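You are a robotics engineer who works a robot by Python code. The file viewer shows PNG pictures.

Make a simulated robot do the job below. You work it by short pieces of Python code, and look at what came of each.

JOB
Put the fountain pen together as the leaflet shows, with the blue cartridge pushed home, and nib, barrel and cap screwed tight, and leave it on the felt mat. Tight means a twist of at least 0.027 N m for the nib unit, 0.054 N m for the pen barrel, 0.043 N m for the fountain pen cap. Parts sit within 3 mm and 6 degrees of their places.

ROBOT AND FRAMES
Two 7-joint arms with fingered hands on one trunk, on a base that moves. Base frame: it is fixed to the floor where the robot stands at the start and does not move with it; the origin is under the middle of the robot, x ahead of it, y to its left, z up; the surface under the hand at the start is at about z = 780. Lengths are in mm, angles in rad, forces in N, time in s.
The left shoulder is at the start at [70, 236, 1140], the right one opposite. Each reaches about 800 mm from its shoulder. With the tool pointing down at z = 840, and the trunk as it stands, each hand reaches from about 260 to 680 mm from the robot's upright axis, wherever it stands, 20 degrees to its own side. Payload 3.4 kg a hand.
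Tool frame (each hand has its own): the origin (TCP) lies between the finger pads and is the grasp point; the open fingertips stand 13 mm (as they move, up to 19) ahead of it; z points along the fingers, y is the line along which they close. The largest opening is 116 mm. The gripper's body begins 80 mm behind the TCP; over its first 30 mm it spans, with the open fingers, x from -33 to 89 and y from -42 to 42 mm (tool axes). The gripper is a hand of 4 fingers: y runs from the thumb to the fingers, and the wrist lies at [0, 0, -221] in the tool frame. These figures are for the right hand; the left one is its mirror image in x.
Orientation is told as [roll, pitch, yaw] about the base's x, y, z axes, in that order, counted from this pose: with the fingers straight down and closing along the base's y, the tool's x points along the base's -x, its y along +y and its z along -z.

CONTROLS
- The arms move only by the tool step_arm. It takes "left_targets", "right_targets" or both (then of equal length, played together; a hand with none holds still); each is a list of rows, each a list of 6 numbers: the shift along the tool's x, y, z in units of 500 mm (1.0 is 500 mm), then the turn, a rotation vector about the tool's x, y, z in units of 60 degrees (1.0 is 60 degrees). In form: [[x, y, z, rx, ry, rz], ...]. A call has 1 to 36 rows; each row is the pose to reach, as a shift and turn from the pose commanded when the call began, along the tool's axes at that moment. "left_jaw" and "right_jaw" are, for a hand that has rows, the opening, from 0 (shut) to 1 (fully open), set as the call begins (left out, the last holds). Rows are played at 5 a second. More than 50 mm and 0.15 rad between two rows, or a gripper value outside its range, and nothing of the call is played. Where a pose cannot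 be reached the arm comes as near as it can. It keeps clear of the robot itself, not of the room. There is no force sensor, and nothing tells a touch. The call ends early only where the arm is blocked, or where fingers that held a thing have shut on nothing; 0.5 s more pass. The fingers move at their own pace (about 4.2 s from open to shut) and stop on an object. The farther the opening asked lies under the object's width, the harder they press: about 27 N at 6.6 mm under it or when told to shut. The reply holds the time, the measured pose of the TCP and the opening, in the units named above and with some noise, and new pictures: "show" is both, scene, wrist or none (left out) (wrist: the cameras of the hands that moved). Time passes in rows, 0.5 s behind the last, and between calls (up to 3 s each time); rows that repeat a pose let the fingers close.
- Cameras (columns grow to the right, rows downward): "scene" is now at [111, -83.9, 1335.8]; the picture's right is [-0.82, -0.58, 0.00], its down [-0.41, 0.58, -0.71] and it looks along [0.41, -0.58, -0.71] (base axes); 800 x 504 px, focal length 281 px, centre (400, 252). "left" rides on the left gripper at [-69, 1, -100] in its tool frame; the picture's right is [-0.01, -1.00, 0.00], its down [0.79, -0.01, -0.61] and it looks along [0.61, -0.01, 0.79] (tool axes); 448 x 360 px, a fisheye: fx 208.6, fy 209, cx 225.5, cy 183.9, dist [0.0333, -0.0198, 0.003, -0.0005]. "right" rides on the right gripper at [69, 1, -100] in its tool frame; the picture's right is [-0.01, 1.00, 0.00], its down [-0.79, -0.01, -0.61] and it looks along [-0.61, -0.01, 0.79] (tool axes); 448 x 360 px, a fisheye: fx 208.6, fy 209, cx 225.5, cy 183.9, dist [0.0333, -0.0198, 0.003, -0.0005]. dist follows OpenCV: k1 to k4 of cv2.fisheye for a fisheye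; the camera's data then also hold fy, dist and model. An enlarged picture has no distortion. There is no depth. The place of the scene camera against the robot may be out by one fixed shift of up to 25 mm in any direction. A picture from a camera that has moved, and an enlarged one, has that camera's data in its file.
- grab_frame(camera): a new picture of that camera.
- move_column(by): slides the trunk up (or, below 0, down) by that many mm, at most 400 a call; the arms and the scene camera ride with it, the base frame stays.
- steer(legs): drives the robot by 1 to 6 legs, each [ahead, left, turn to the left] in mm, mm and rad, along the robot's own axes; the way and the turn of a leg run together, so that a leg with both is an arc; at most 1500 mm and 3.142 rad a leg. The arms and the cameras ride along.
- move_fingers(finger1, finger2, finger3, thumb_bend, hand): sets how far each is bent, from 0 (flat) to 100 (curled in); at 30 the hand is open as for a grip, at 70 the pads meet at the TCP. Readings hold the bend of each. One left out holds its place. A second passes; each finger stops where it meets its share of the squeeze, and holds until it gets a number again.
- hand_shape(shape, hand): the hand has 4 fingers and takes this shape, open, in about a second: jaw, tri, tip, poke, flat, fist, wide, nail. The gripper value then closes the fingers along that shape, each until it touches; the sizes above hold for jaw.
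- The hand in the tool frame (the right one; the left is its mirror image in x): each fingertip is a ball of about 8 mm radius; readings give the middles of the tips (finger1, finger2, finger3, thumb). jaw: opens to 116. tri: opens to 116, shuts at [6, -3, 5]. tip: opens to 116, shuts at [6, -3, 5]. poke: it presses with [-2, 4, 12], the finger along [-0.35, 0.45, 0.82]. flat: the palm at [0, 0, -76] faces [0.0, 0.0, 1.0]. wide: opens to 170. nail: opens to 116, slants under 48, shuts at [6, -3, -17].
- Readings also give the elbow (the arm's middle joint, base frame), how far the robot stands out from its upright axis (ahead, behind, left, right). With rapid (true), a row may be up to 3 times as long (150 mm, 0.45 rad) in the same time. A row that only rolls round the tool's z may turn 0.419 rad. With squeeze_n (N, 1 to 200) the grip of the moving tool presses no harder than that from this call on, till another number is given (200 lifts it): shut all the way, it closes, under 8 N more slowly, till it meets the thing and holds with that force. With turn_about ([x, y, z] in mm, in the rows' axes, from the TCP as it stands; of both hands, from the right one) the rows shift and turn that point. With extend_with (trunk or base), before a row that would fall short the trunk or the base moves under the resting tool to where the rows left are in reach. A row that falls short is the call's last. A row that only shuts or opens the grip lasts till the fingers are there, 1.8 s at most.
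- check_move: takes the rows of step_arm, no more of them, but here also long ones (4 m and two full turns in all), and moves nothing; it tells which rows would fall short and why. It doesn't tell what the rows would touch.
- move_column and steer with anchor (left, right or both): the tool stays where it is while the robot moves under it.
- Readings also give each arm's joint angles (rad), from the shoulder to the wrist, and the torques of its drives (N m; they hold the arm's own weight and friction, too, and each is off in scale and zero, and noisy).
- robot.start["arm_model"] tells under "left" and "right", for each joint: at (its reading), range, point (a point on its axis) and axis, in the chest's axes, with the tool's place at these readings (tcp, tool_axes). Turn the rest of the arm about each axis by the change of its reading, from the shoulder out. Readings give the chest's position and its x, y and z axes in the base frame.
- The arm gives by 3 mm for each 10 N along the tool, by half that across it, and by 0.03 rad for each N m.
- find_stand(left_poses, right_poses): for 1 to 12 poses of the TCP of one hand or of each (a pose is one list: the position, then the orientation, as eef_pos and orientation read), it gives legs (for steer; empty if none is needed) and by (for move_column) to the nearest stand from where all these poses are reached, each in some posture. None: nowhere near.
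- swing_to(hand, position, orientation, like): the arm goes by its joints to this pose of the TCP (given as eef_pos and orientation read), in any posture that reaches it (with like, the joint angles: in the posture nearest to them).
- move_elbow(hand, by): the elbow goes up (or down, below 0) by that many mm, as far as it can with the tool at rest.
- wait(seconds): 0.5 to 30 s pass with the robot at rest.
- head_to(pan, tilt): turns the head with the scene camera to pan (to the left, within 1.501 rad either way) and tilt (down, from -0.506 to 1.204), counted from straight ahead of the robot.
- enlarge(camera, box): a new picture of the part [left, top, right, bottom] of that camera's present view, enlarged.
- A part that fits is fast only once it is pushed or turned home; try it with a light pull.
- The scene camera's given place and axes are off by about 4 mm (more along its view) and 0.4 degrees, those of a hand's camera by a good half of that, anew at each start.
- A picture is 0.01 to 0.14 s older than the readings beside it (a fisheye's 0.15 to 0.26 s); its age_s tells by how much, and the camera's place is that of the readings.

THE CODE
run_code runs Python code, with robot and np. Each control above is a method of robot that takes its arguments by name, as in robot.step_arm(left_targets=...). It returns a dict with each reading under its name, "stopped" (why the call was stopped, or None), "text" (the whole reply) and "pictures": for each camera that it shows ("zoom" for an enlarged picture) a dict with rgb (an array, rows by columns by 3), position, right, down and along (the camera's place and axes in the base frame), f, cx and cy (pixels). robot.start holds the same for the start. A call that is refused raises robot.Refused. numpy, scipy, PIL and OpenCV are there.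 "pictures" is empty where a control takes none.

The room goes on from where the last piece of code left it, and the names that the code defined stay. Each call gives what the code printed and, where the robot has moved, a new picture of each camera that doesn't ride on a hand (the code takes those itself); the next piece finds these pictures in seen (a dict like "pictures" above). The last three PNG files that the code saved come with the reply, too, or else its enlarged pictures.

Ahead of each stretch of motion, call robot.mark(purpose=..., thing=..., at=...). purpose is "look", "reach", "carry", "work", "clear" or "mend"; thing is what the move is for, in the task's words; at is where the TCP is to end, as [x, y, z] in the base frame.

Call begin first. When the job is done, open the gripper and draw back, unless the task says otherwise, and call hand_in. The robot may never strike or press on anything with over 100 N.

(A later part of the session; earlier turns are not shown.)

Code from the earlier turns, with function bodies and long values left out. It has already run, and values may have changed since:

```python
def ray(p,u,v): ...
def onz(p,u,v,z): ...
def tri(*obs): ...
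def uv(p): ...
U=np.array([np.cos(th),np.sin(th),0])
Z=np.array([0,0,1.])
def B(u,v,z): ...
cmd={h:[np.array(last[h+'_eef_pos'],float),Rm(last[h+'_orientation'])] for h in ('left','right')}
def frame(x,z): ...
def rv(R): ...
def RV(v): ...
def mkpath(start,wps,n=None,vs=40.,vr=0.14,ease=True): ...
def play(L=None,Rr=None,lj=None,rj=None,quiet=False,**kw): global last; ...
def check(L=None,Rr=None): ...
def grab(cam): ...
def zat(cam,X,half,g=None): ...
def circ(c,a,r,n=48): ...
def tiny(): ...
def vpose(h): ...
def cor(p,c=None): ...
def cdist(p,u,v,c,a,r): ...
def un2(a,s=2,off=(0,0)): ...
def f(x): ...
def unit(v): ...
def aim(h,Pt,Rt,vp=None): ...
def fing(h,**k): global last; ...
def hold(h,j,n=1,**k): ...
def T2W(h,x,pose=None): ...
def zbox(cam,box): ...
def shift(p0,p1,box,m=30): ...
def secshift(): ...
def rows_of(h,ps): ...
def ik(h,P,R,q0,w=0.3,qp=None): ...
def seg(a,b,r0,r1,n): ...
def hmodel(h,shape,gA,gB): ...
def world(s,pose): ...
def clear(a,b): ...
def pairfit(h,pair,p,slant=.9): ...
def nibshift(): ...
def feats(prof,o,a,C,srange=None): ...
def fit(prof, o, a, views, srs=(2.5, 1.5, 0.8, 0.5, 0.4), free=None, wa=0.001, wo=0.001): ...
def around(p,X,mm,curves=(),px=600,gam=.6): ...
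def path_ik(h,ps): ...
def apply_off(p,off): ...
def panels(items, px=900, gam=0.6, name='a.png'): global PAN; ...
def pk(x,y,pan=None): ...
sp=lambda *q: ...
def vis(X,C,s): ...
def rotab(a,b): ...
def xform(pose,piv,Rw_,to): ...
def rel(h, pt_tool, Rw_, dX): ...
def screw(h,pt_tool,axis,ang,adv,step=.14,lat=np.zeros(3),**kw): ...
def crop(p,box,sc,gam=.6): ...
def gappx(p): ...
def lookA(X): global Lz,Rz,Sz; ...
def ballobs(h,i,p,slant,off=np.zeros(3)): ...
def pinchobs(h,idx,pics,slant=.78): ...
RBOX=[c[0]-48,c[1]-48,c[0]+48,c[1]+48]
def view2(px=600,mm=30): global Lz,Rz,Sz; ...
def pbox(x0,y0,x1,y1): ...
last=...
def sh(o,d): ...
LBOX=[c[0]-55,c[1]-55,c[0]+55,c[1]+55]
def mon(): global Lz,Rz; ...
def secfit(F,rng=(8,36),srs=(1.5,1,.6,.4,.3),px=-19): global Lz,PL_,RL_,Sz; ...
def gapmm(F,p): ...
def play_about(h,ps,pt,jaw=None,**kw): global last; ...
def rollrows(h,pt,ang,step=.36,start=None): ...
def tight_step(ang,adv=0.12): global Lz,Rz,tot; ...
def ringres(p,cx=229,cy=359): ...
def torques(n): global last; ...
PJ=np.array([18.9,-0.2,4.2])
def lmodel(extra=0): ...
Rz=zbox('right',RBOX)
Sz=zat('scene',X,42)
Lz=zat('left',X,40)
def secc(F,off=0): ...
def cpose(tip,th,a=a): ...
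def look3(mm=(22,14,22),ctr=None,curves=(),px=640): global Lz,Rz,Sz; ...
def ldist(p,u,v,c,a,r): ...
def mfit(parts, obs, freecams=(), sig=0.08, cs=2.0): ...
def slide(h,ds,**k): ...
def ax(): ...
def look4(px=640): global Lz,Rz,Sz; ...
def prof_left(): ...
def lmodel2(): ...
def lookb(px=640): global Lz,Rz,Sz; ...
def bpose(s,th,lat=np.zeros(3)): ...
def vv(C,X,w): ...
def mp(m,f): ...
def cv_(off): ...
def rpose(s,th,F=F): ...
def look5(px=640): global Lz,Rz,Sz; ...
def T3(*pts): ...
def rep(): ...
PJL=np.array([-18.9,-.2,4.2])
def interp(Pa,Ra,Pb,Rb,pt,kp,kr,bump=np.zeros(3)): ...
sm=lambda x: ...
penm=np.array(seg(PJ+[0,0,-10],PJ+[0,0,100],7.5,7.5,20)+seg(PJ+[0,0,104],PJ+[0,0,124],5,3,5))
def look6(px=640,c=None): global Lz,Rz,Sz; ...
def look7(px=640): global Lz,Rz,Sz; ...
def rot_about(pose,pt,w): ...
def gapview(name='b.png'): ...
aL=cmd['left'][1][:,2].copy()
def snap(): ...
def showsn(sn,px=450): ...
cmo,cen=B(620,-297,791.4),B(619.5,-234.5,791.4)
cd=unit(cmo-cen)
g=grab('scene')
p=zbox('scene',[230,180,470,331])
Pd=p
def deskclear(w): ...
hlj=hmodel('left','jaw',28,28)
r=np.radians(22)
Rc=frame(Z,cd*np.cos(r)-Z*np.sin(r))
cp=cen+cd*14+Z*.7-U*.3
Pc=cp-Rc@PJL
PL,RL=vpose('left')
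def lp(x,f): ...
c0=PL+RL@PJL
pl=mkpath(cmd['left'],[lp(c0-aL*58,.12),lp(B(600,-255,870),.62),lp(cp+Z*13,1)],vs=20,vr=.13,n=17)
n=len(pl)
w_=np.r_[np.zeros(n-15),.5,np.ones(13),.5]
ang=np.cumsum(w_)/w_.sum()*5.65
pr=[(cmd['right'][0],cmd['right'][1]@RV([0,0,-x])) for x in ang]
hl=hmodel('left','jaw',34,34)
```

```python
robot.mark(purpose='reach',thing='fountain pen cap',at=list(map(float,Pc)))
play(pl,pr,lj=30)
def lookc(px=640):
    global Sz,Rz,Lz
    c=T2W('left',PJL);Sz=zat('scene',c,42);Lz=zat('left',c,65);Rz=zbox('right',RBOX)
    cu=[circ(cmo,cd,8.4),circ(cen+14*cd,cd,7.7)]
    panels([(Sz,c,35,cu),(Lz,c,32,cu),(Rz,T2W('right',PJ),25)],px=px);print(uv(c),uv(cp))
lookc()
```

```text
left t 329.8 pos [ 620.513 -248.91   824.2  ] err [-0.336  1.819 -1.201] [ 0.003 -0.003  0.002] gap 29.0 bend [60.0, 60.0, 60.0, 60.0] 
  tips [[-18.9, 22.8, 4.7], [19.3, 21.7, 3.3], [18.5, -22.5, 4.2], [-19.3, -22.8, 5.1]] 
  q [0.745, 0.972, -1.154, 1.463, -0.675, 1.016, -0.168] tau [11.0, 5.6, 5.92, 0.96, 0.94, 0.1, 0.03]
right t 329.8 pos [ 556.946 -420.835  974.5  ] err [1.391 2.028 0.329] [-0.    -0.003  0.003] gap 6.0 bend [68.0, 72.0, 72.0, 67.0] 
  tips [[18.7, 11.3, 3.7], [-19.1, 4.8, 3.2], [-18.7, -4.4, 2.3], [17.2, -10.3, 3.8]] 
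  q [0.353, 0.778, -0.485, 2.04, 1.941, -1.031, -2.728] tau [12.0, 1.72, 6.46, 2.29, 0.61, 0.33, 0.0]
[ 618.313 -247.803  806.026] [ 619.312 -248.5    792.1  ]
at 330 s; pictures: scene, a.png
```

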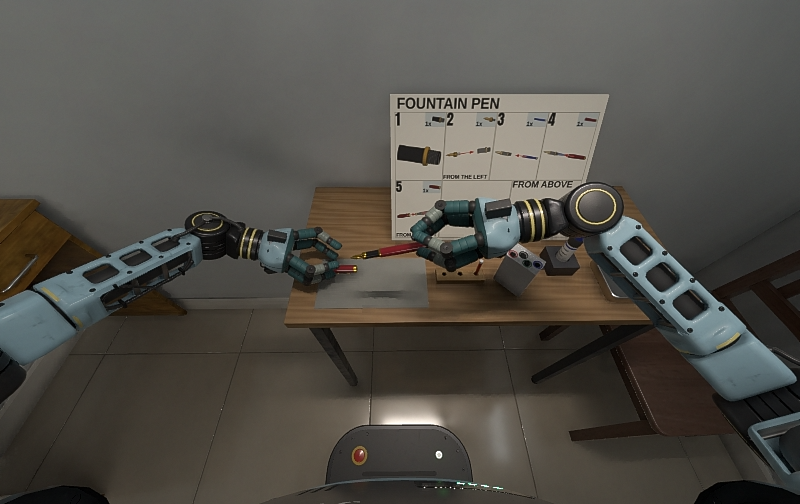

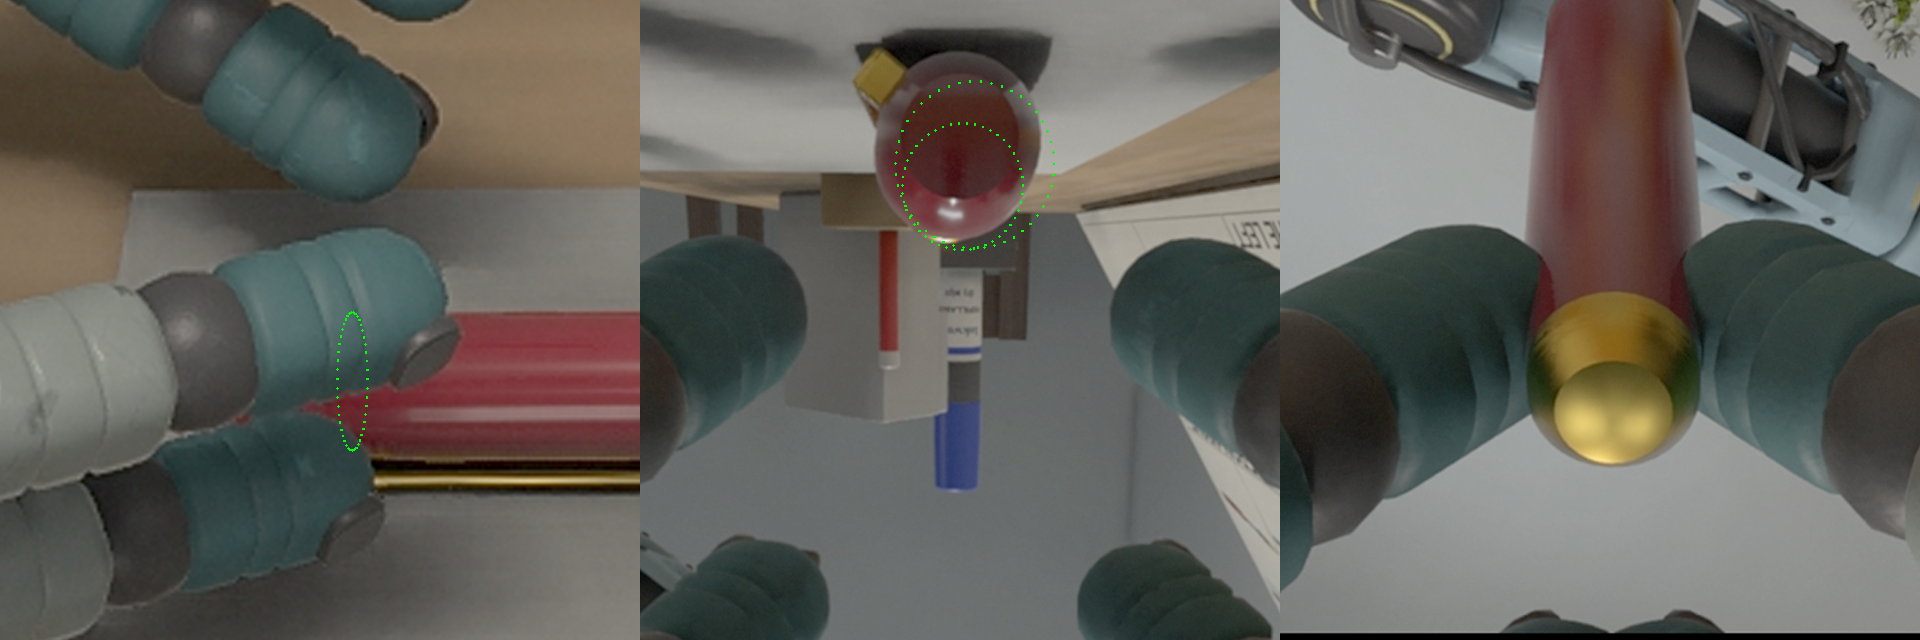

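```python
slide('left',[-Z*x for x in (5,10,13.5,14.8,15,15)])
lookc()
```

```text
left t 331.3 pos [ 619.801 -249.536  809.7  ] err [-1.048  1.192 -0.701] [ 0.003 -0.003  0.003] gap 29.0 bend [60.0, 60.0, 60.0, 60.0] 
  tips [[-18.9, 22.8, 4.7], [19.3, 21.7, 3.3], [18.5, -22.5, 4.2], [-19.3, -22.8, 5.1]] 
  q [0.728, 0.941, -1.155, 1.412, -0.675, 1.025, -0.206] tau [11.6, 4.45, 6.02, 0.78, 0.93, 0.24, 0.0]
[ 620.623 -247.626  791.824] [ 619.312 -248.5    792.1  ]
at 331 s; pictures: scene, a.png
```

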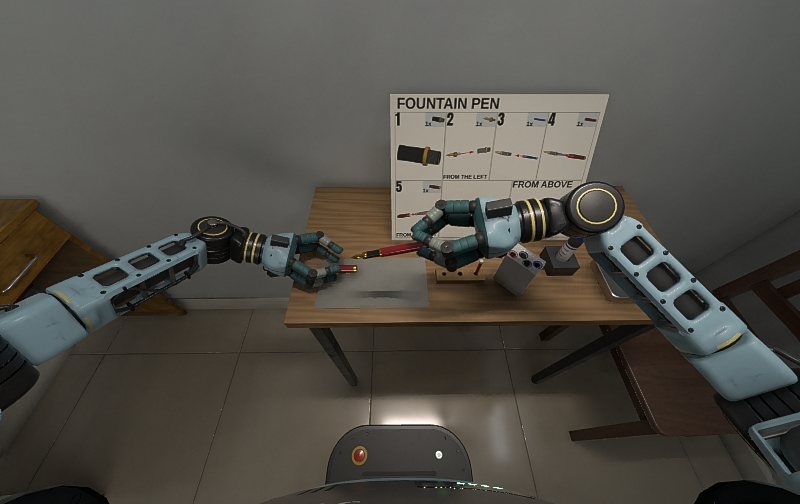

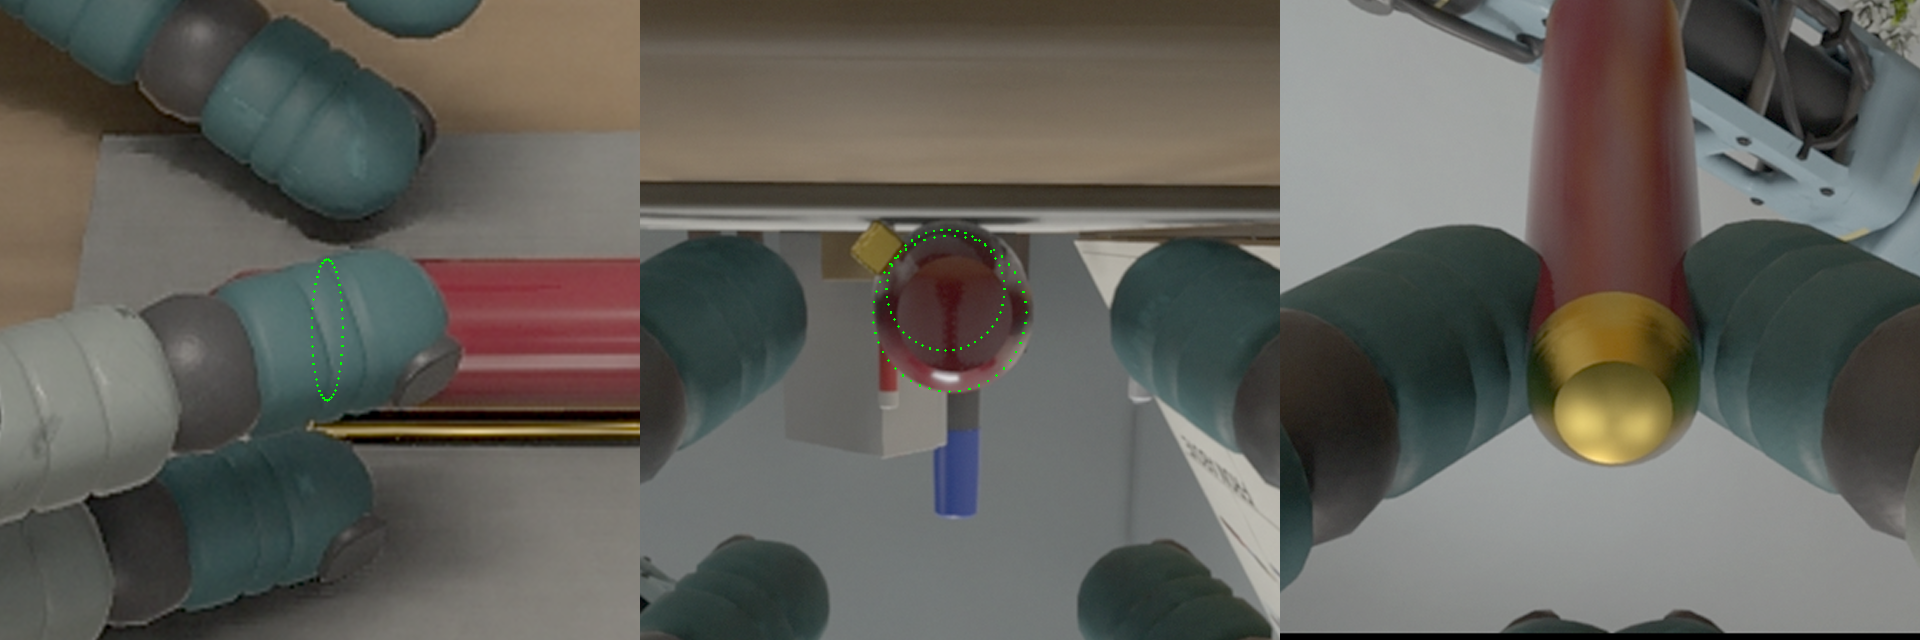

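```python
hold('left',0,squeeze_n=14);lookc();La=Lz;ca_=T2W('left',PJL)
robot.mark(purpose='carry',thing='fountain pen cap',at=list(map(float,cmd['left'][0]+Z*22)))
slide('left',[Z*x for x in (4,11,19,22)])
panels([(La,ca_,32)],px=640,name='b.png');lookc()
```

```text
left t 333.4 pos [ 619.946 -249.366  809.7  ] err [-0.902  1.362 -0.701] [ 0.003 -0.003  0.003] gap 8.8 bend [65.0, 72.0, 72.0, 66.0] 
  tips [[-19.5, 16.0, 4.1], [18.7, 5.0, 3.1], [19.3, -4.3, 3.2], [-19.0, -10.8, 3.0]] 
  q [0.728, 0.941, -1.155, 1.412, -0.675, 1.025, -0.204] tau [11.1, 5.08, 5.72, 0.8, 0.98, 0.16, 0.07]
[ 620.799 -247.458  791.885] [ 619.312 -248.5    792.1  ]
left t 334.6 pos [ 620.14  -249.827  831.7  ] err [-0.708  0.902 -0.701] [ 0.005 -0.003  0.002] gap 8.9 bend [65.0, 72.0, 72.0, 66.0] 
  tips [[-19.5, 16.0, 4.1], [18.7, 5.0, 3.1], [19.3, -4.3, 3.2], [-19.0, -10.8, 3.0]] 
  q [0.75, 0.983, -1.147, 1.478, -0.679, 1.016, -0.152] tau [11.57, 5.18, 6.2, 0.86, 1.08, 0.22, 0.05]
[ 620.659 -246.749  812.416] [ 619.312 -248.5    792.1  ]
at 335 s; pictures: scene, b.png, a.png
```

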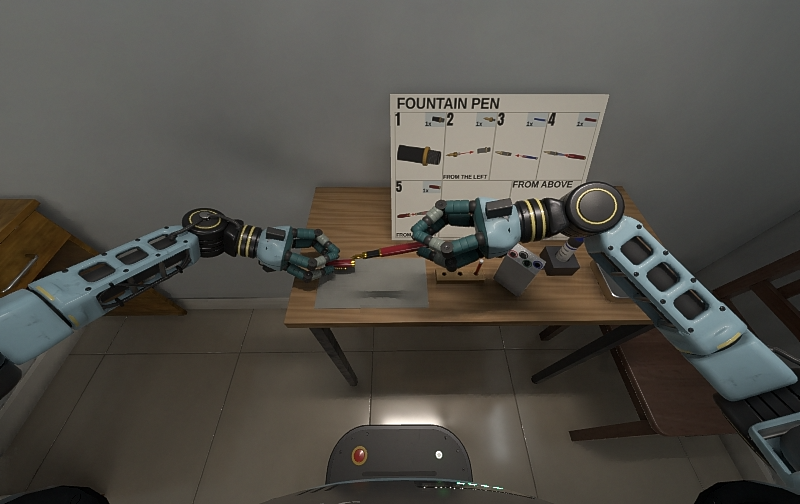

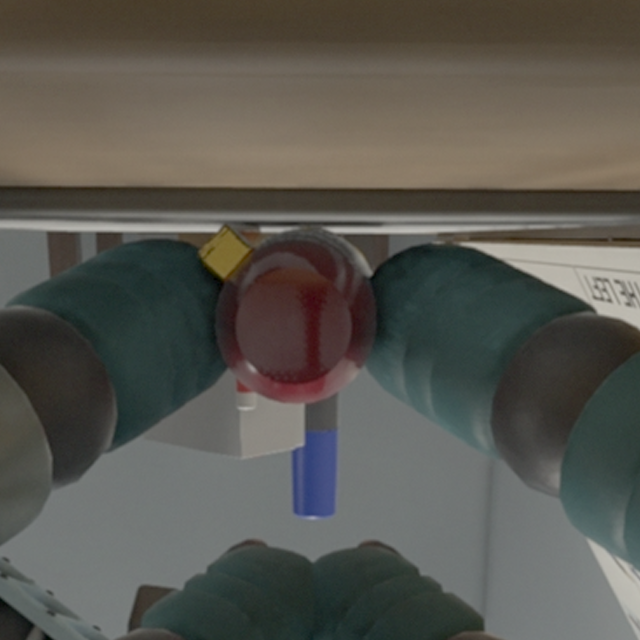

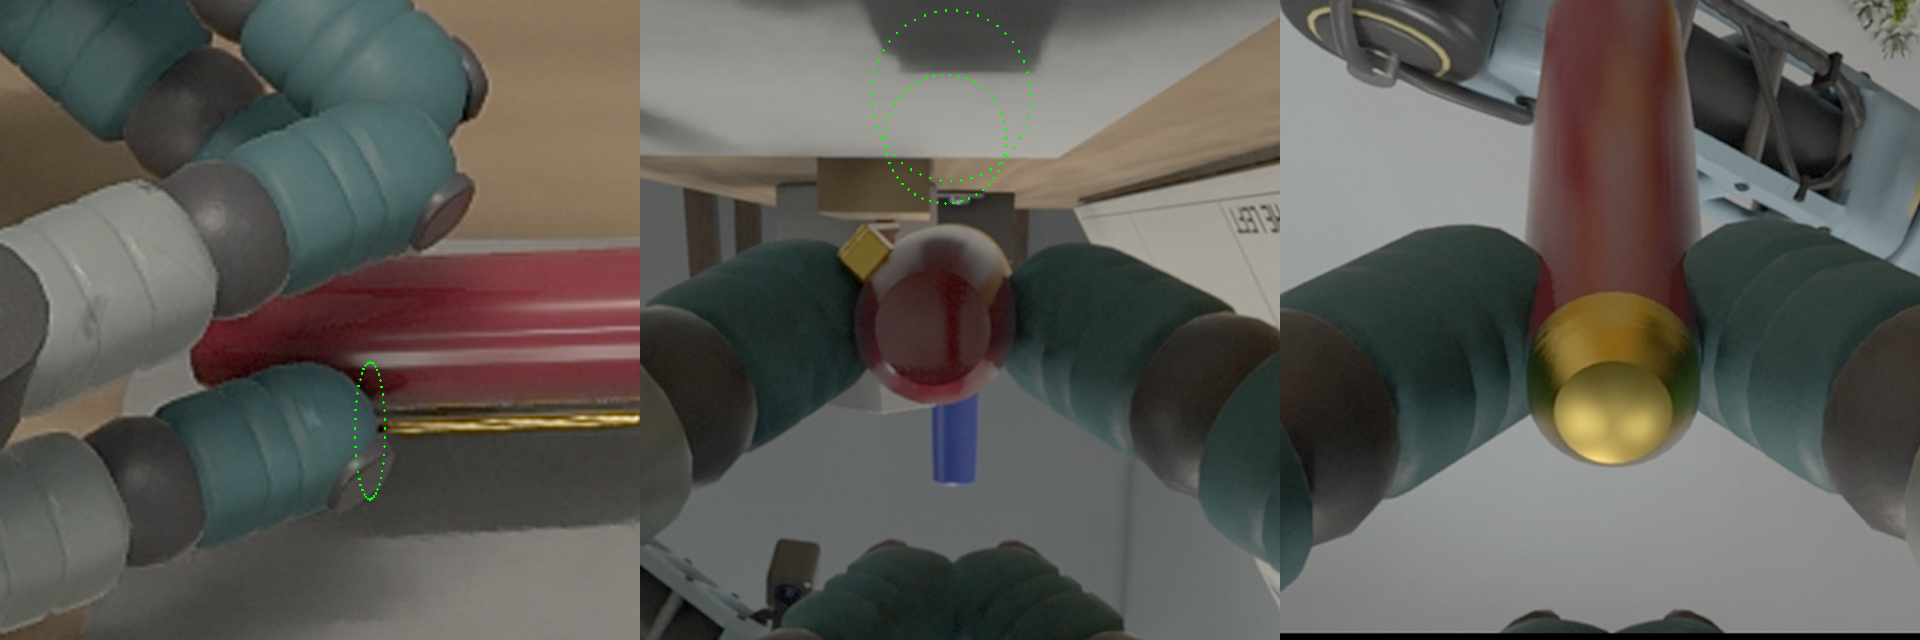

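```python
PL,RL=vpose('left');PR,RR=vpose('right');ce_l=pk(933,327);cm_l=pk(951,284)
c=PL+RL@PJL+cd*17;pc=PR+RR@(PJ+[0,0,85])
S1=zat('scene',c,42);S2=zat('scene',pc,42);R2=zat('right',pc,40)
panels([(S1,c,40),(S2,pc,45),(R2,pc,25)],px=640);
```

```text
at 335 s; pictures: a.png
```

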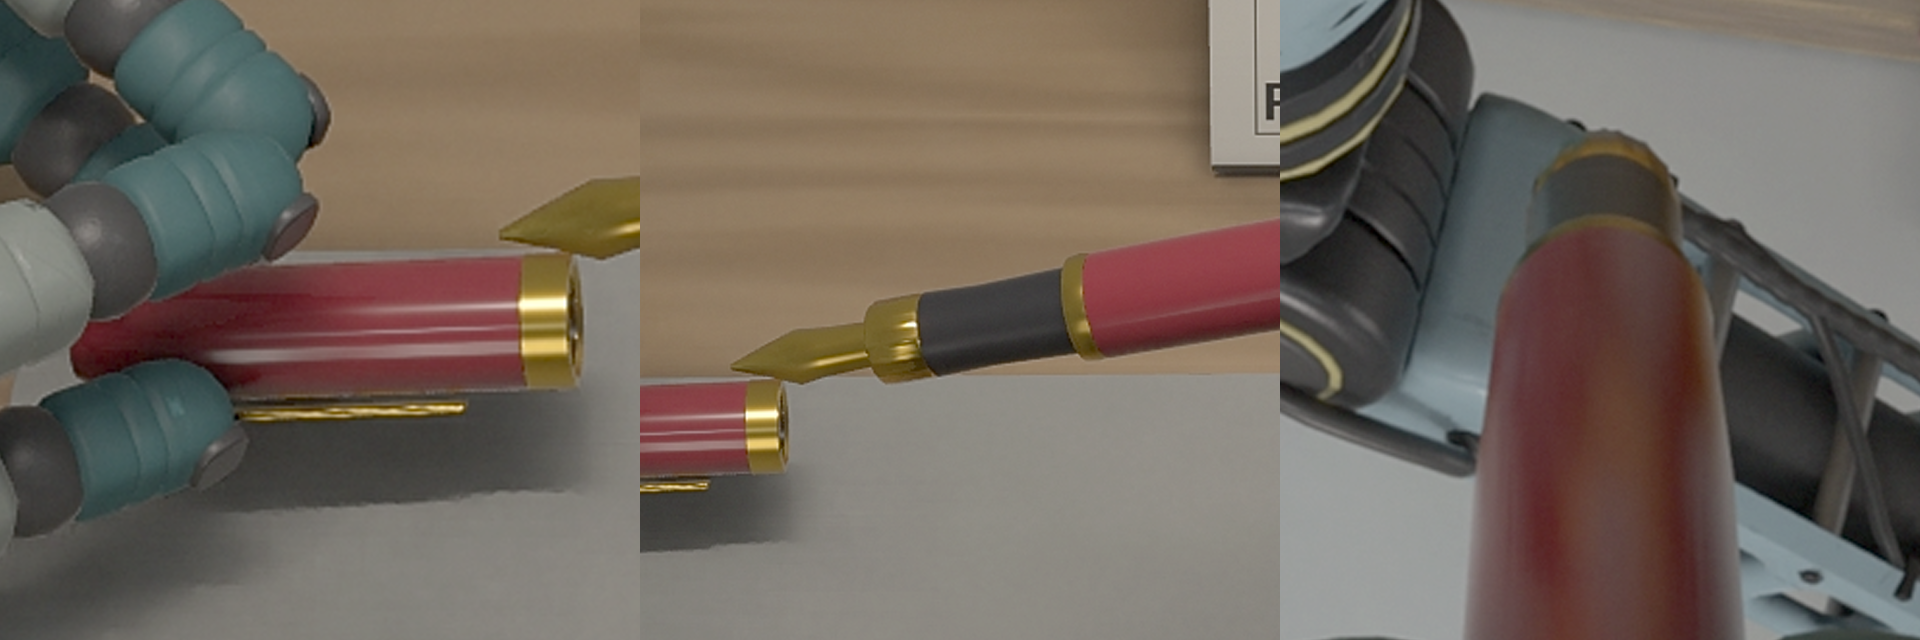

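```python
rg=T3((1093,304),(1598,327));se=T3((927,334),(1603,228));rp=PR+RR@np.array([18.6,.6,4.2])
ap=unit(rp-se);print(uv(ap),uv(unit(rg-se)),np.linalg.norm(rg-se),np.linalg.norm(rp-se),RR.T@ap)
m_,e=tri(cm_l,pk(574,320));e_,e2=tri(ce_l,pk(80,338));print(uv(m_),e,uv(e_),e2,np.linalg.norm(m_-e_))
def onray(q,X): o,d=ray(*q);return o+d*((X-o)@d)
m_,e_=onray(cm_l,m_),onray(ce_l,e_);KM=RL.T@(m_-PL);KD=RL.T@unit(m_-e_);print(KM,KD,KM-48*KD)
O=se
def kpose(s,roll,ap=ap):
    R_=RV(-ap*roll)@rotab(RL@KD,ap)@RL;return (O+s*ap-R_@KM,R_)
end=kpose(-39,1.4);print(ik('left',*end,np.array(last['left_joint angles'])))
def kp(m,f): R_=RL@RV(rv(RL.T@end[1])*f);return (m-R_@KM,R_)
pl=mkpath(cmd['left'],[aim('left',*w,vp=(PL,RL)) for w in (kp(B(604,-275,865),.35),kp(O-58*ap+B(6,0,-3),.88),end)],vs=20,vr=.13);pl.append(pl[-1])
km=np.vstack([hmodel('left','jaw',14,0),np.array(seg(KM-56*KD,KM-4*KD,8,9,10))]);pw=np.array(seg(O-29*ap,O-12*ap,2,4,5)+seg(O-4*ap,O+100*ap,7,7.5,20))
print([(clear(world(km,l),pw)[0],float(deskclear(world(km,l)).min().round())) for l in pl]);check(pl,None);tiny()
```

```text
[ 558.89  -359.548  935.074] [0.69, 0.69]
[ 558.863 -335.604  927.76 ] [0.8, 0.8]
[-0.017 -0.951  0.307] [ 0.001 -0.956  0.292] 25.035508604030927 91.79346602637214 [-0.056  0.014 -0.998]
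[ 621.151 -295.251  810.974] [0.35, 0.35] [ 618.061 -234.215  812.309] [0.24, 0.24] 61.12854214684744
[-2.137  0.31  49.755] [ 0.355 -0.034  0.934] [-19.193   1.959   4.918]
(array([ 0.827,  0.659, -1.247,  0.955, -0.203,  1.77 ,  0.855]), np.float64(0.0011268393937188027))
[(86.2, 29.0), (84.1, 43.0), (78.6, 53.0), (69.0, 55.0), (61.5, 55.0), (53.3, 53.0), (44.8, 52.0), (36.3, 51.0), (28.3, 50.0), (21.2, 50.0), (8.8, 47.0), (2.0, 43.0), (2.0, 43.0)]
every row is in reach
left fingertips at the last pose, as now bent (base frame): [[418.0, -446.0, 913.0], [446.0, -472.0, 915.0], [446.0, -476.0, 906.0], [419.0, -455.0, 889.0]]
at 335 s; pictures: scene, t.png
```

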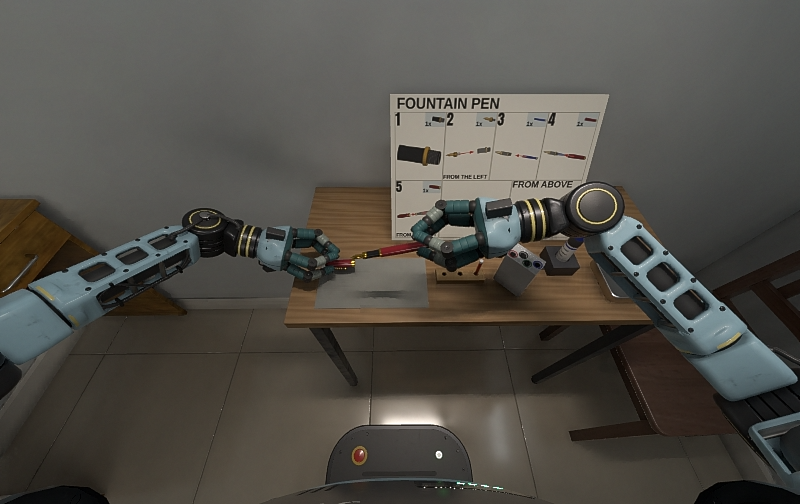

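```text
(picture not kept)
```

```python
end=kpose(-39,1.15)
pl=mkpath(cmd['left'],[aim('left',*w,vp=(PL,RL)) for w in (kp(B(604,-275,865),.35),kp(O-58*ap+B(6,0,-3),.88),end)],vs=20,vr=.13);pl.append(pl[-1])
robot.mark(purpose='carry',thing='fountain pen cap',at=list(map(float,pl[-1][0])))
play(pl,None,squeeze_n=200)
def look8(s,mm=(42,20),px=640):
    global Sz,Rz,Lz
    c=O+s*ap;Sz=zat('scene',c,42);Rz=zat('right',c,37);Lz=zat('left',T2W('left',PJL),45)
    panels([(Sz,c,mm[0]),(Rz,c,mm[1]),(Lz,T2W('left',PJL),22)],px=px)
look8(-30,(62,20))
```

```text
left t 337.3 pos [ 577.531 -252.534  907.7  ] err [-1.801  1.559 -1.1  ] [0.006 0.001 0.   ] gap 9.2 bend [66.0, 72.0, 72.0, 66.0] 
  tips [[-19.5, 16.0, 4.1], [18.7, 5.0, 3.1], [19.3, -4.3, 3.2], [-19.0, -10.8, 3.0]] 
  q [0.845, 0.775, -1.269, 1.124, -0.216, 1.653, 0.632] tau [11.81, 3.27, 5.34, 0.78, 1.22, 0.29, 0.1]
at 337 s; pictures: scene, a.png
```

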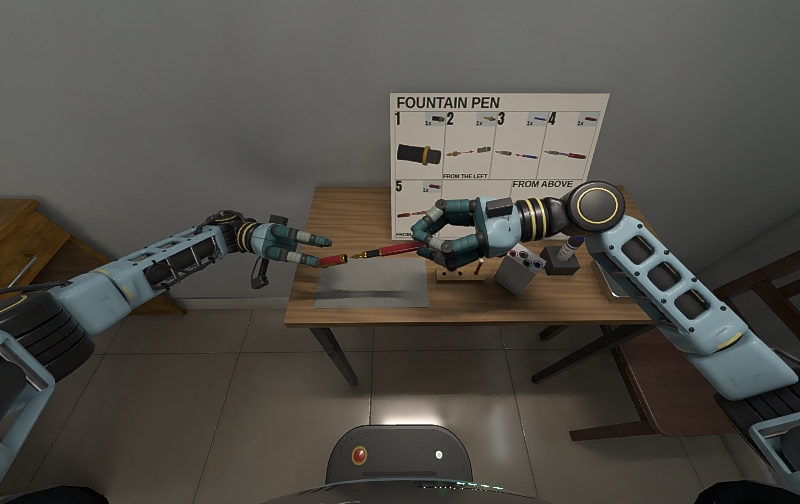

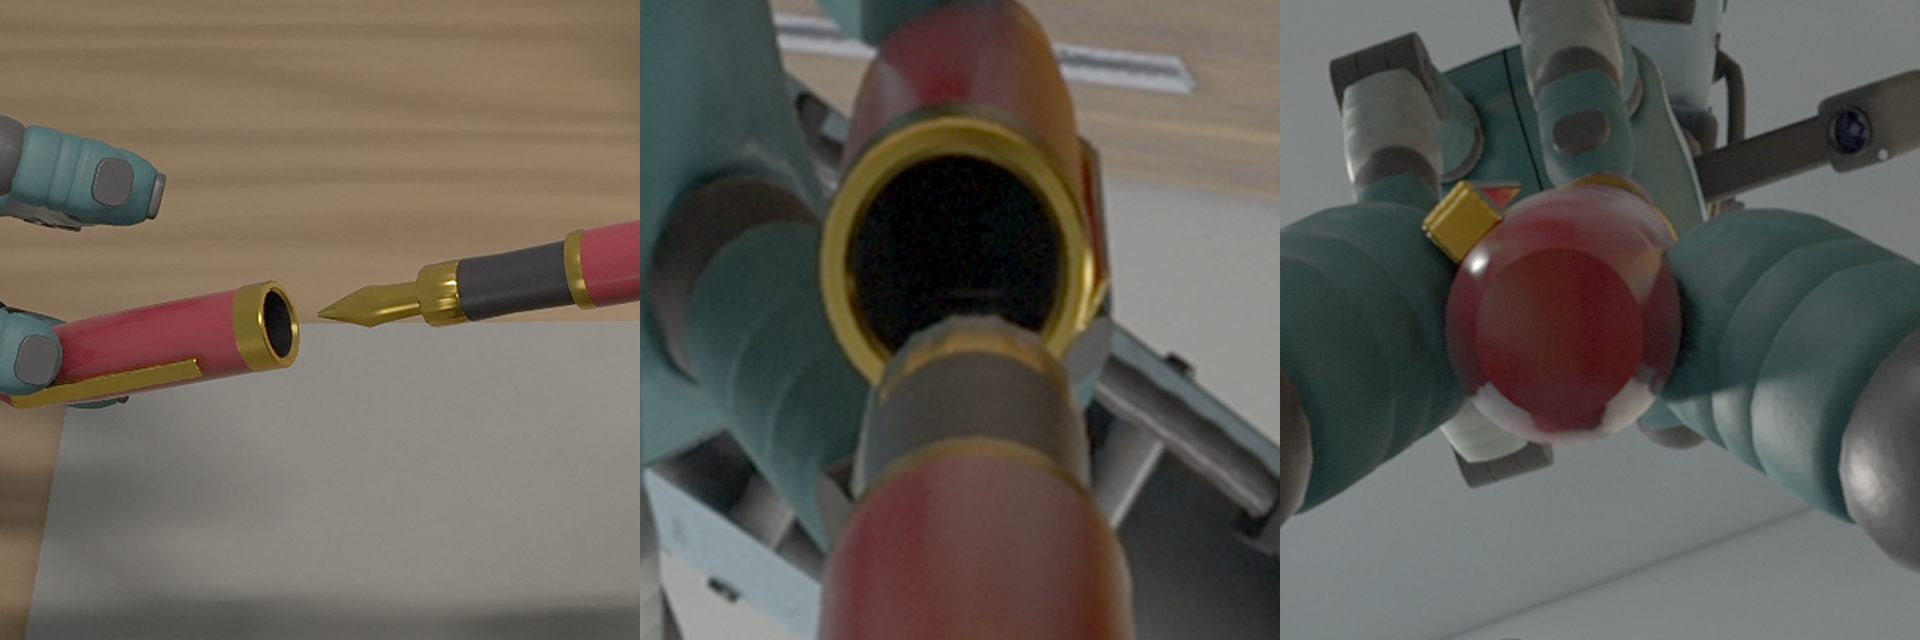

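```python
up=unit(Z-ap*(Z@ap));lat=up*2.2-U*1.2
ds=[lat*k+ap*t for k,t in ((.8,3),(1,10),(1,19),(1,25),(1,26.5),(1,26.5))]
robot.mark(purpose='carry',thing='fountain pen cap',at=list(map(float,cmd['left'][0]+ds[-1])))
slide('left',ds)
look8(-15,(45,16),px=900)
panels([(Sz,O-15*ap,45),(Rz,O-10*ap,20)],px=950);
```

```text
left t 338.7 pos [ 577.156 -278.097  919.   ] err [-0.538  0.531 -0.041] [0.007 0.001 0.002] gap 9.2 bend [66.0, 72.0, 72.0, 66.0] 
  tips [[-19.5, 16.0, 4.1], [18.7, 5.0, 3.1], [19.3, -4.3, 3.2], [-19.0, -10.8, 3.0]] 
  q [0.848, 0.771, -1.264, 1.204, -0.218, 1.569, 0.656] tau [12.2, 3.14, 5.39, 0.84, 1.11, 0.32, 0.06]
at 339 s; pictures: scene, a.png
```

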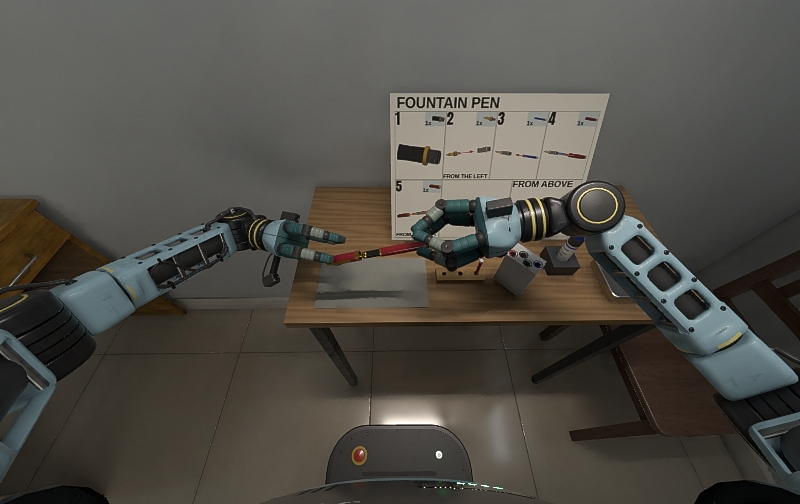

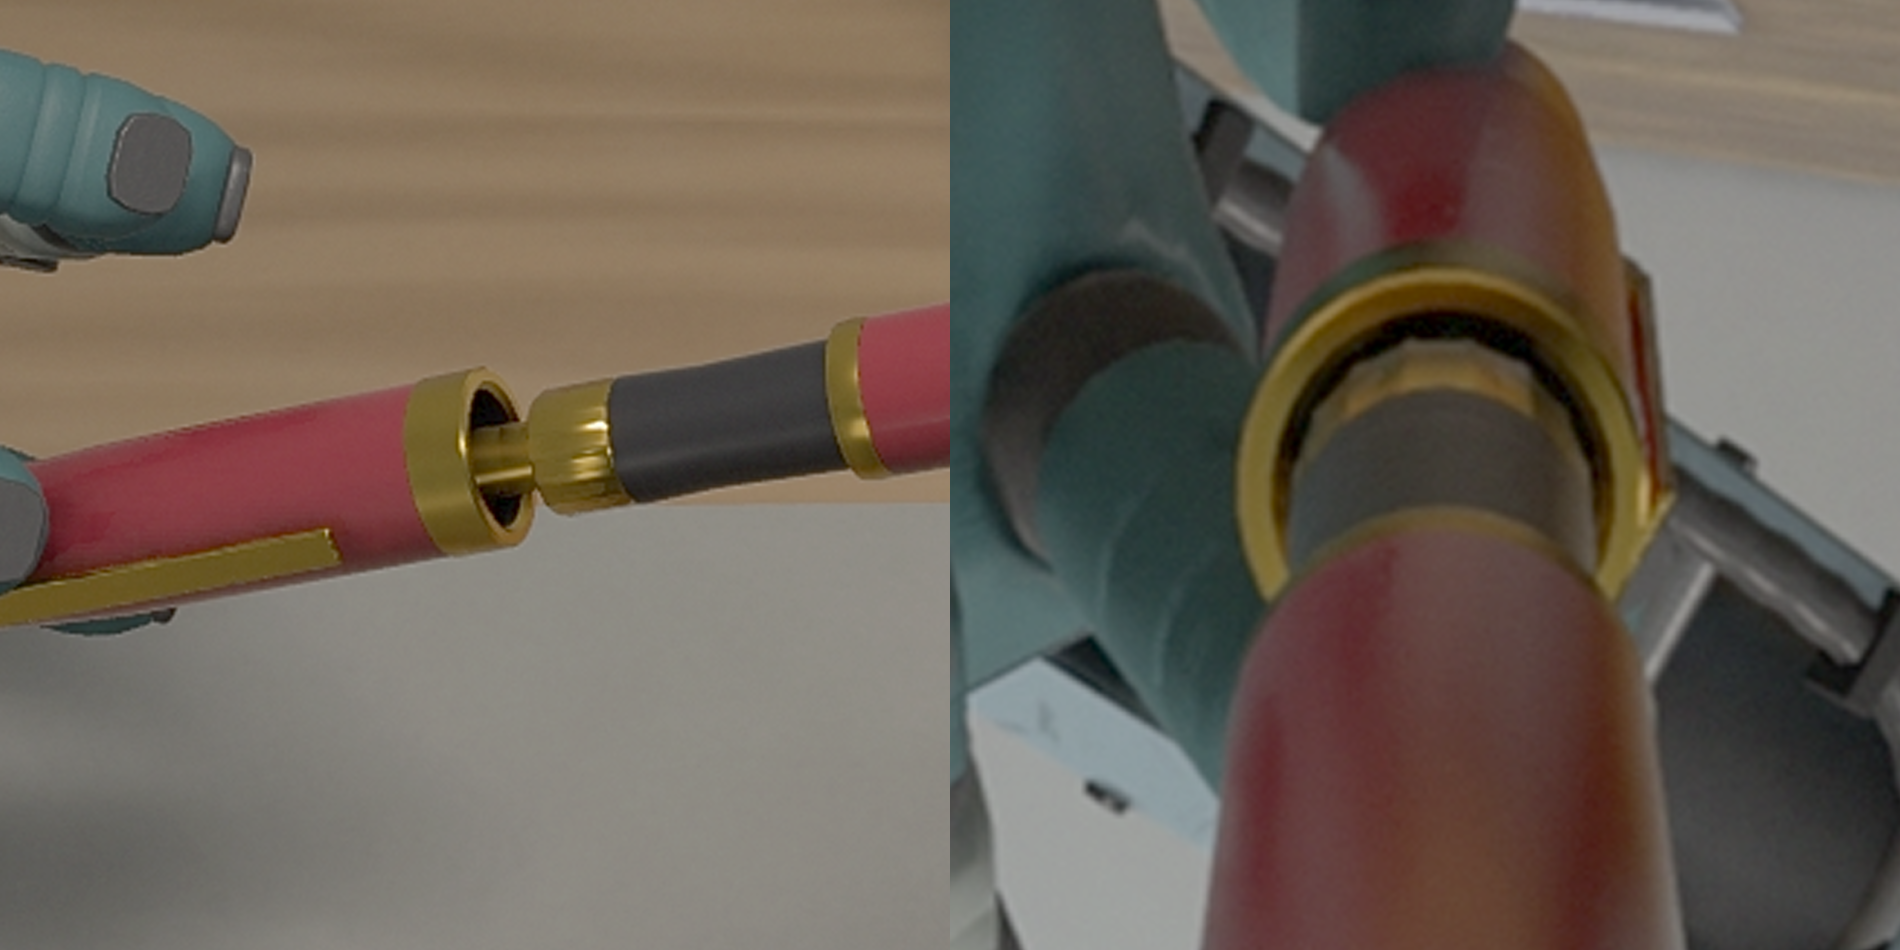

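```python
PL,RL=vpose('left')
obs=[('sec',0,.01,6.15,.1,[(613,380),(608,420),(617,470),(635,502),(1440,388),(1355,413),(1530,417),(1305,475),(1580,480)]),
('sec',25.5,.15,7.45,.1,[(866,319),(858,365),(868,430),(888,472),(1440,530),(1350,553),(1530,552),(1280,610),(1605,610)]),
('sec',22.3,.15,7.45,.1,[(833,330),(825,370),(836,435),(860,476),(1440,506),(1350,532),(1530,530)]),
('sec',None,0,7.48,.05,[(940,305),(940,464),(1222,800),(1205,940),(1665,800),(1677,940)]),
('cap',0,.01,8.6,.2,[(460,410),(465,465),(485,520),(515,544),(533,510),(485,368),(505,385),(1237,480),(1275,355),(1350,285),(1440,266),(1540,290),(1610,360),(1643,470),(1265,585),(1620,570)]),
('cap',-6,.5,8.6,.2,[(404,430),(415,490),(445,553),(412,388)]),
('cap',None,0,8.2,.2,[(390,388),(250,416),(420,559),(250,589),(1268,330),(1622,270)])]
ps,cof=mfit({'sec':(O,ap,.02),'cap':(O-12*ap,ap,.05)},obs,('right',))
Fr=frame(-Z,ps['sec'][1]);print('mouth rel',Fr.T@(ps['cap'][0]-ps['sec'][0]),'dir',Fr.T@ps['cap'][1],uv(Fr[:,1]),'model dir',Fr.T@RL@KD);tiny()
```

```text
rms 0.09 geom [(0.0, 6.14), (25.31, 7.4), (22.2, 7.32), (None, 7.46), (-0.0, 8.54), (-5.58, 8.8), (None, 8.25)] cam [array([-3.3, -2.8,  2.6])]
sec [ 561.555 -336.203  925.577] [-0.009 -0.958  0.288]
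cap [ 561.698 -323.206  922.515] [ 0.005 -0.957  0.291]
mouth rel [ -0.811   0.016 -13.329] dir [-0.003  0.014  1.   ] [ 1.   -0.01 -0.  ] model dir [-0.02  -0.002  1.   ]
at 339 s; pictures: t.png
```

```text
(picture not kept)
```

```python
O,ap=ps['sec'];lat=Fr[:,0]*.6
ds=[lat+ap*t for t in (2.5,5.5,9,14,20,25,27.3)]
robot.mark(purpose='carry',thing='fountain pen cap',at=list(map(float,cmd['left'][0]+ds[-1])))
slide('left',ds);print(last['right_joint torques'])
def look9(px=640):
    global Sz,Rz,Lz
    c=O+18*ap;Sz=zat('scene',c,42);Rz=zbox('right',RBOX);Lz=zbox('left',LBOX)
    panels([(Lz,T2W('left',PJL),22),(Sz,c,20),(Rz,T2W('right',PJ),25)],px=px)
look9()
```

```text
left t 340.5 pos [ 575.591 -305.468  925.5  ] err [-1.844 -0.524 -0.828] [0.007 0.001 0.002] gap 8.8 bend [66.0, 72.0, 72.0, 66.0] 
  tips [[-19.5, 16.0, 4.1], [18.7, 5.0, 3.1], [19.3, -4.3, 3.2], [-19.0, -10.8, 3.0]] 
  q [0.853, 0.749, -1.262, 1.258, -0.223, 1.496, 0.677] tau [12.33, 2.88, 5.3, 0.97, 1.14, 0.32, 0.14]
[11.09, 2.37, 6.84, 2.38, 0.61, 0.41, 0.0]
at 341 s; pictures: scene, a.png
```

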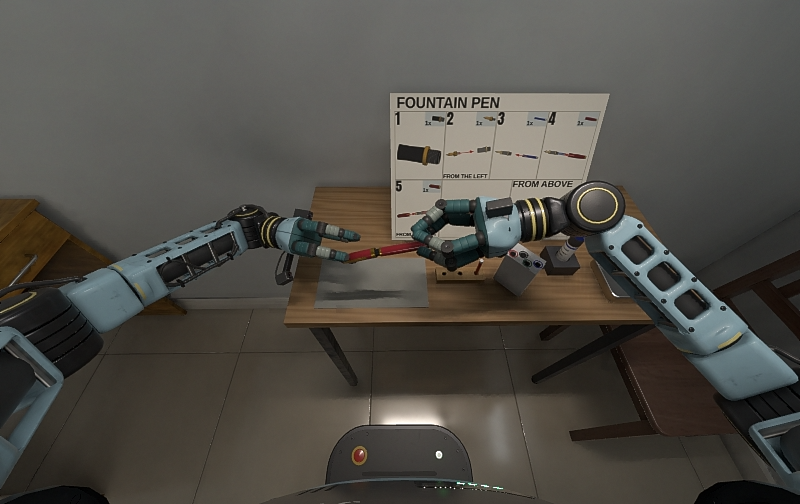

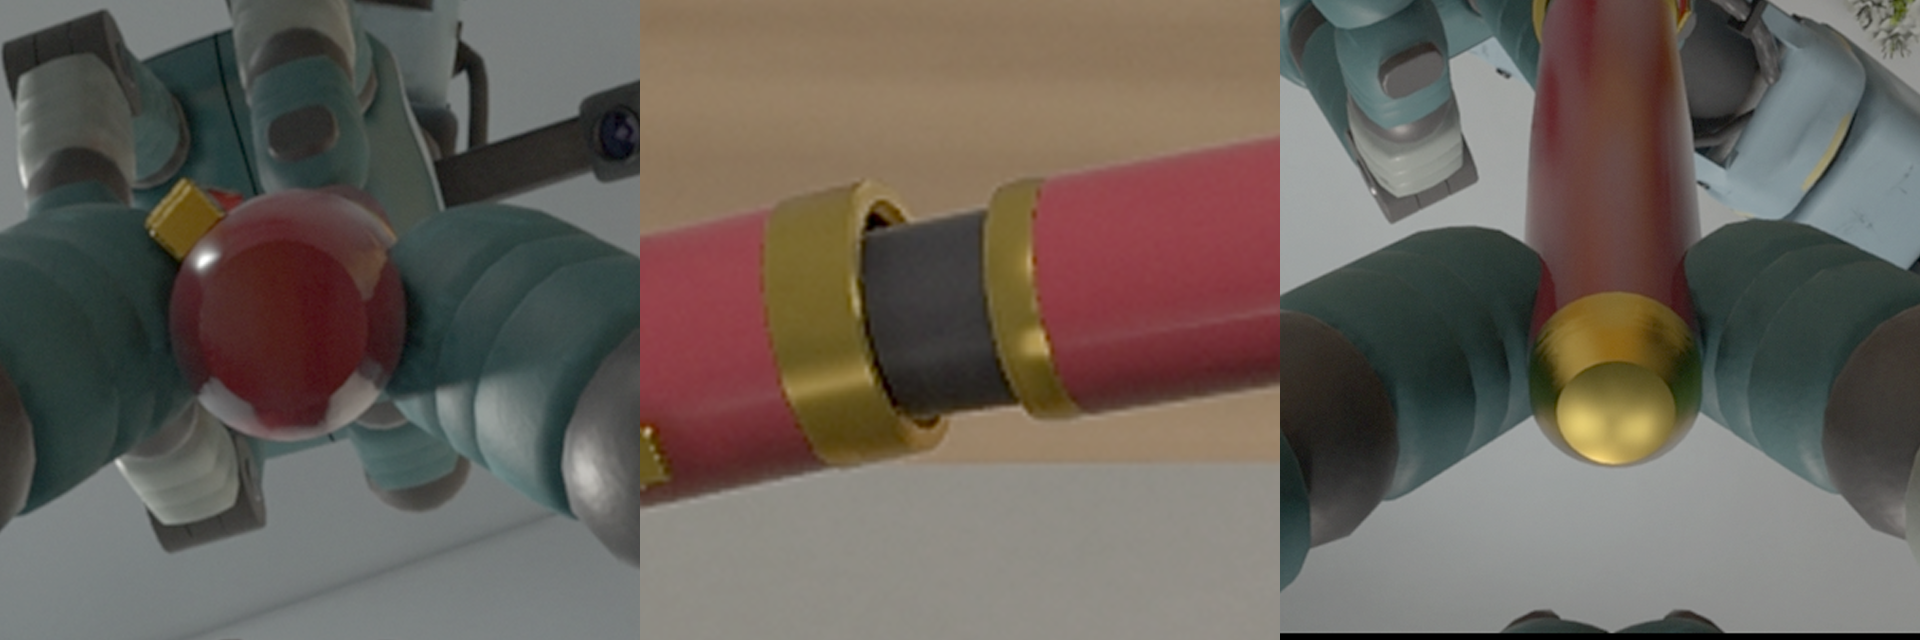

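```python
slide('left',[ap*t+Fr[:,0]*.4 for t in (2.5,5,6.3,6.5)]);print(last['right_joint torques']);look9()
```

```text
left t 341.4 pos [ 575.718 -309.105  926.9  ] err [-1.655  2.178 -0.917] [ 0.008 -0.     0.002] gap 8.8 bend [66.0, 72.0, 72.0, 66.0] 
  tips [[-19.2, 13.7, 4.0], [18.7, 5.0, 3.1], [19.3, -4.3, 3.2], [-19.0, -10.8, 3.0]] 
  q [0.855, 0.74, -1.262, 1.26, -0.227, 1.485, 0.681] tau [13.07, 1.04, 5.39, 1.23, 1.23, 0.17, 0.13]
[11.74, 2.68, 5.89, 2.77, 0.56, 0.5, 0.03]
at 341 s; pictures: scene, a.png
```

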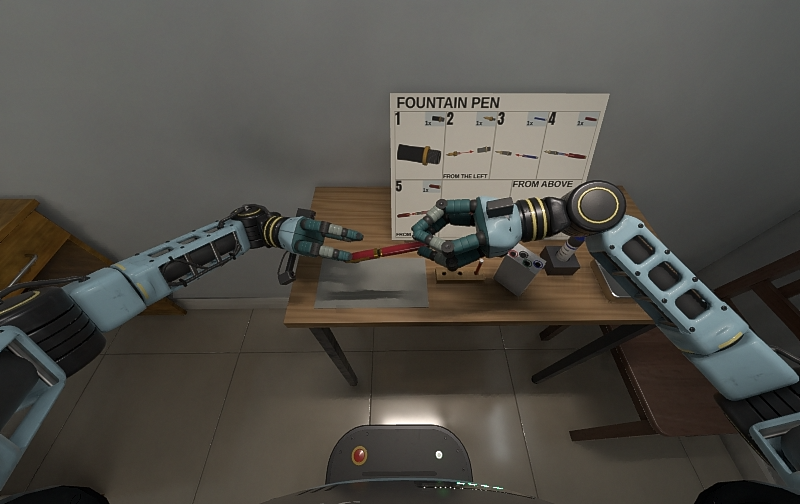

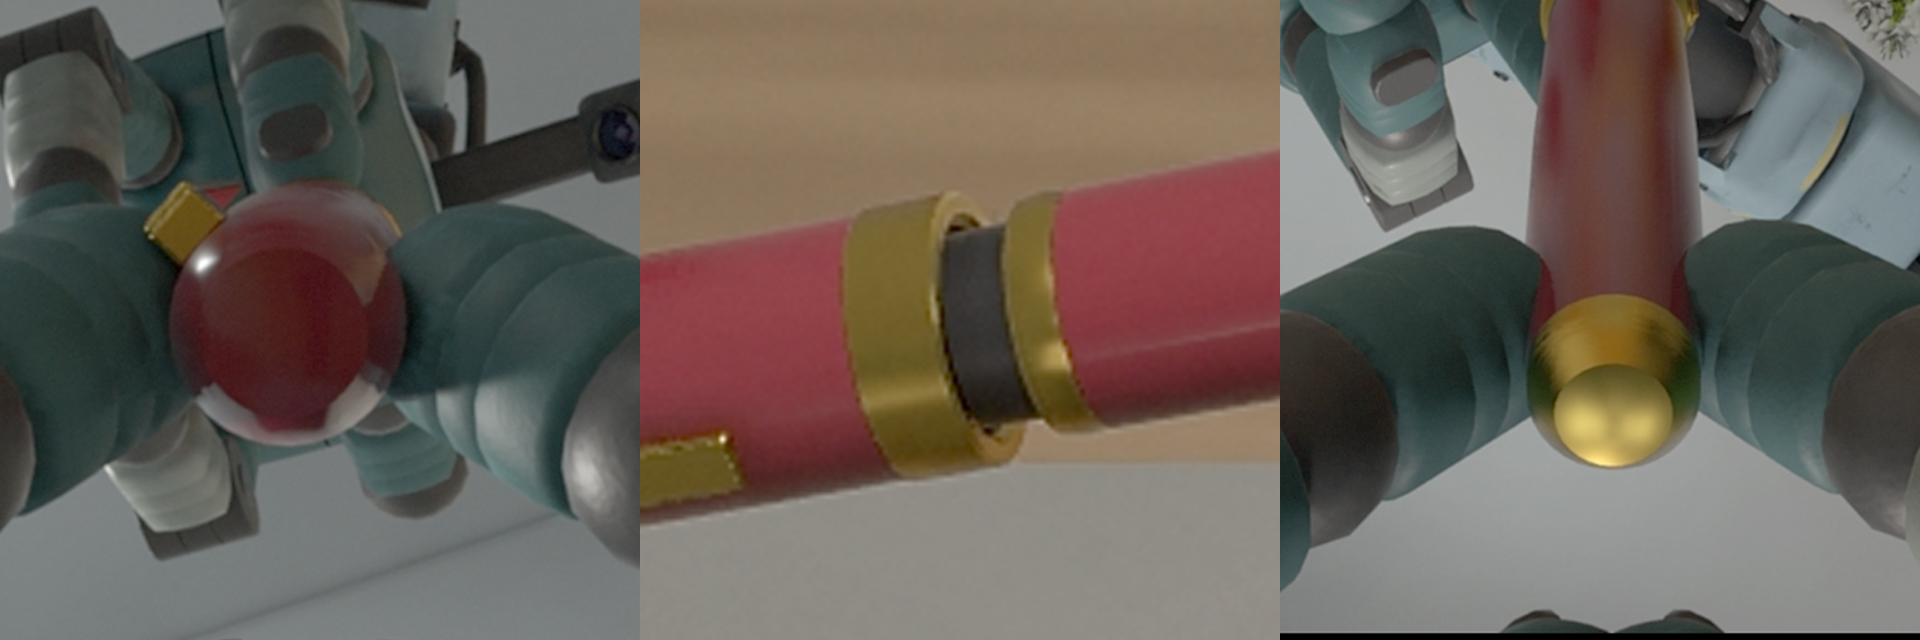

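```python
KP=np.array([-19.2,2,4.2]);PBr=np.array([18.4,.6,4.2])
ax_=unit(T2W('right',PBr)-T2W('left',KP));print(uv(ax_),uv(-cmd['right'][1][:,2]))
robot.mark(purpose='work',thing='fountain pen cap',at=list(map(float,cmd['right'][0])))
screw('right',PBr,-ax_,2.2,.1);rep();print(last['left_joint torques']);look9()
```

```text
[-0.005 -0.955  0.298] [ 0.002 -0.966  0.26 ]
t 345.1 q7 -0.654 R7 0.12 L [1.51, 0.1, 0.1] Lt [-19.2, 13.7, 4.0] [-17.6, -10.9, 3.2] Rt [18.7, 11.3, 3.7] [17.2, -10.3, 3.8]
[13.32, 1.56, 5.85, 1.7, 1.51, 0.1, 0.1]
at 345 s; pictures: scene, a.png
```

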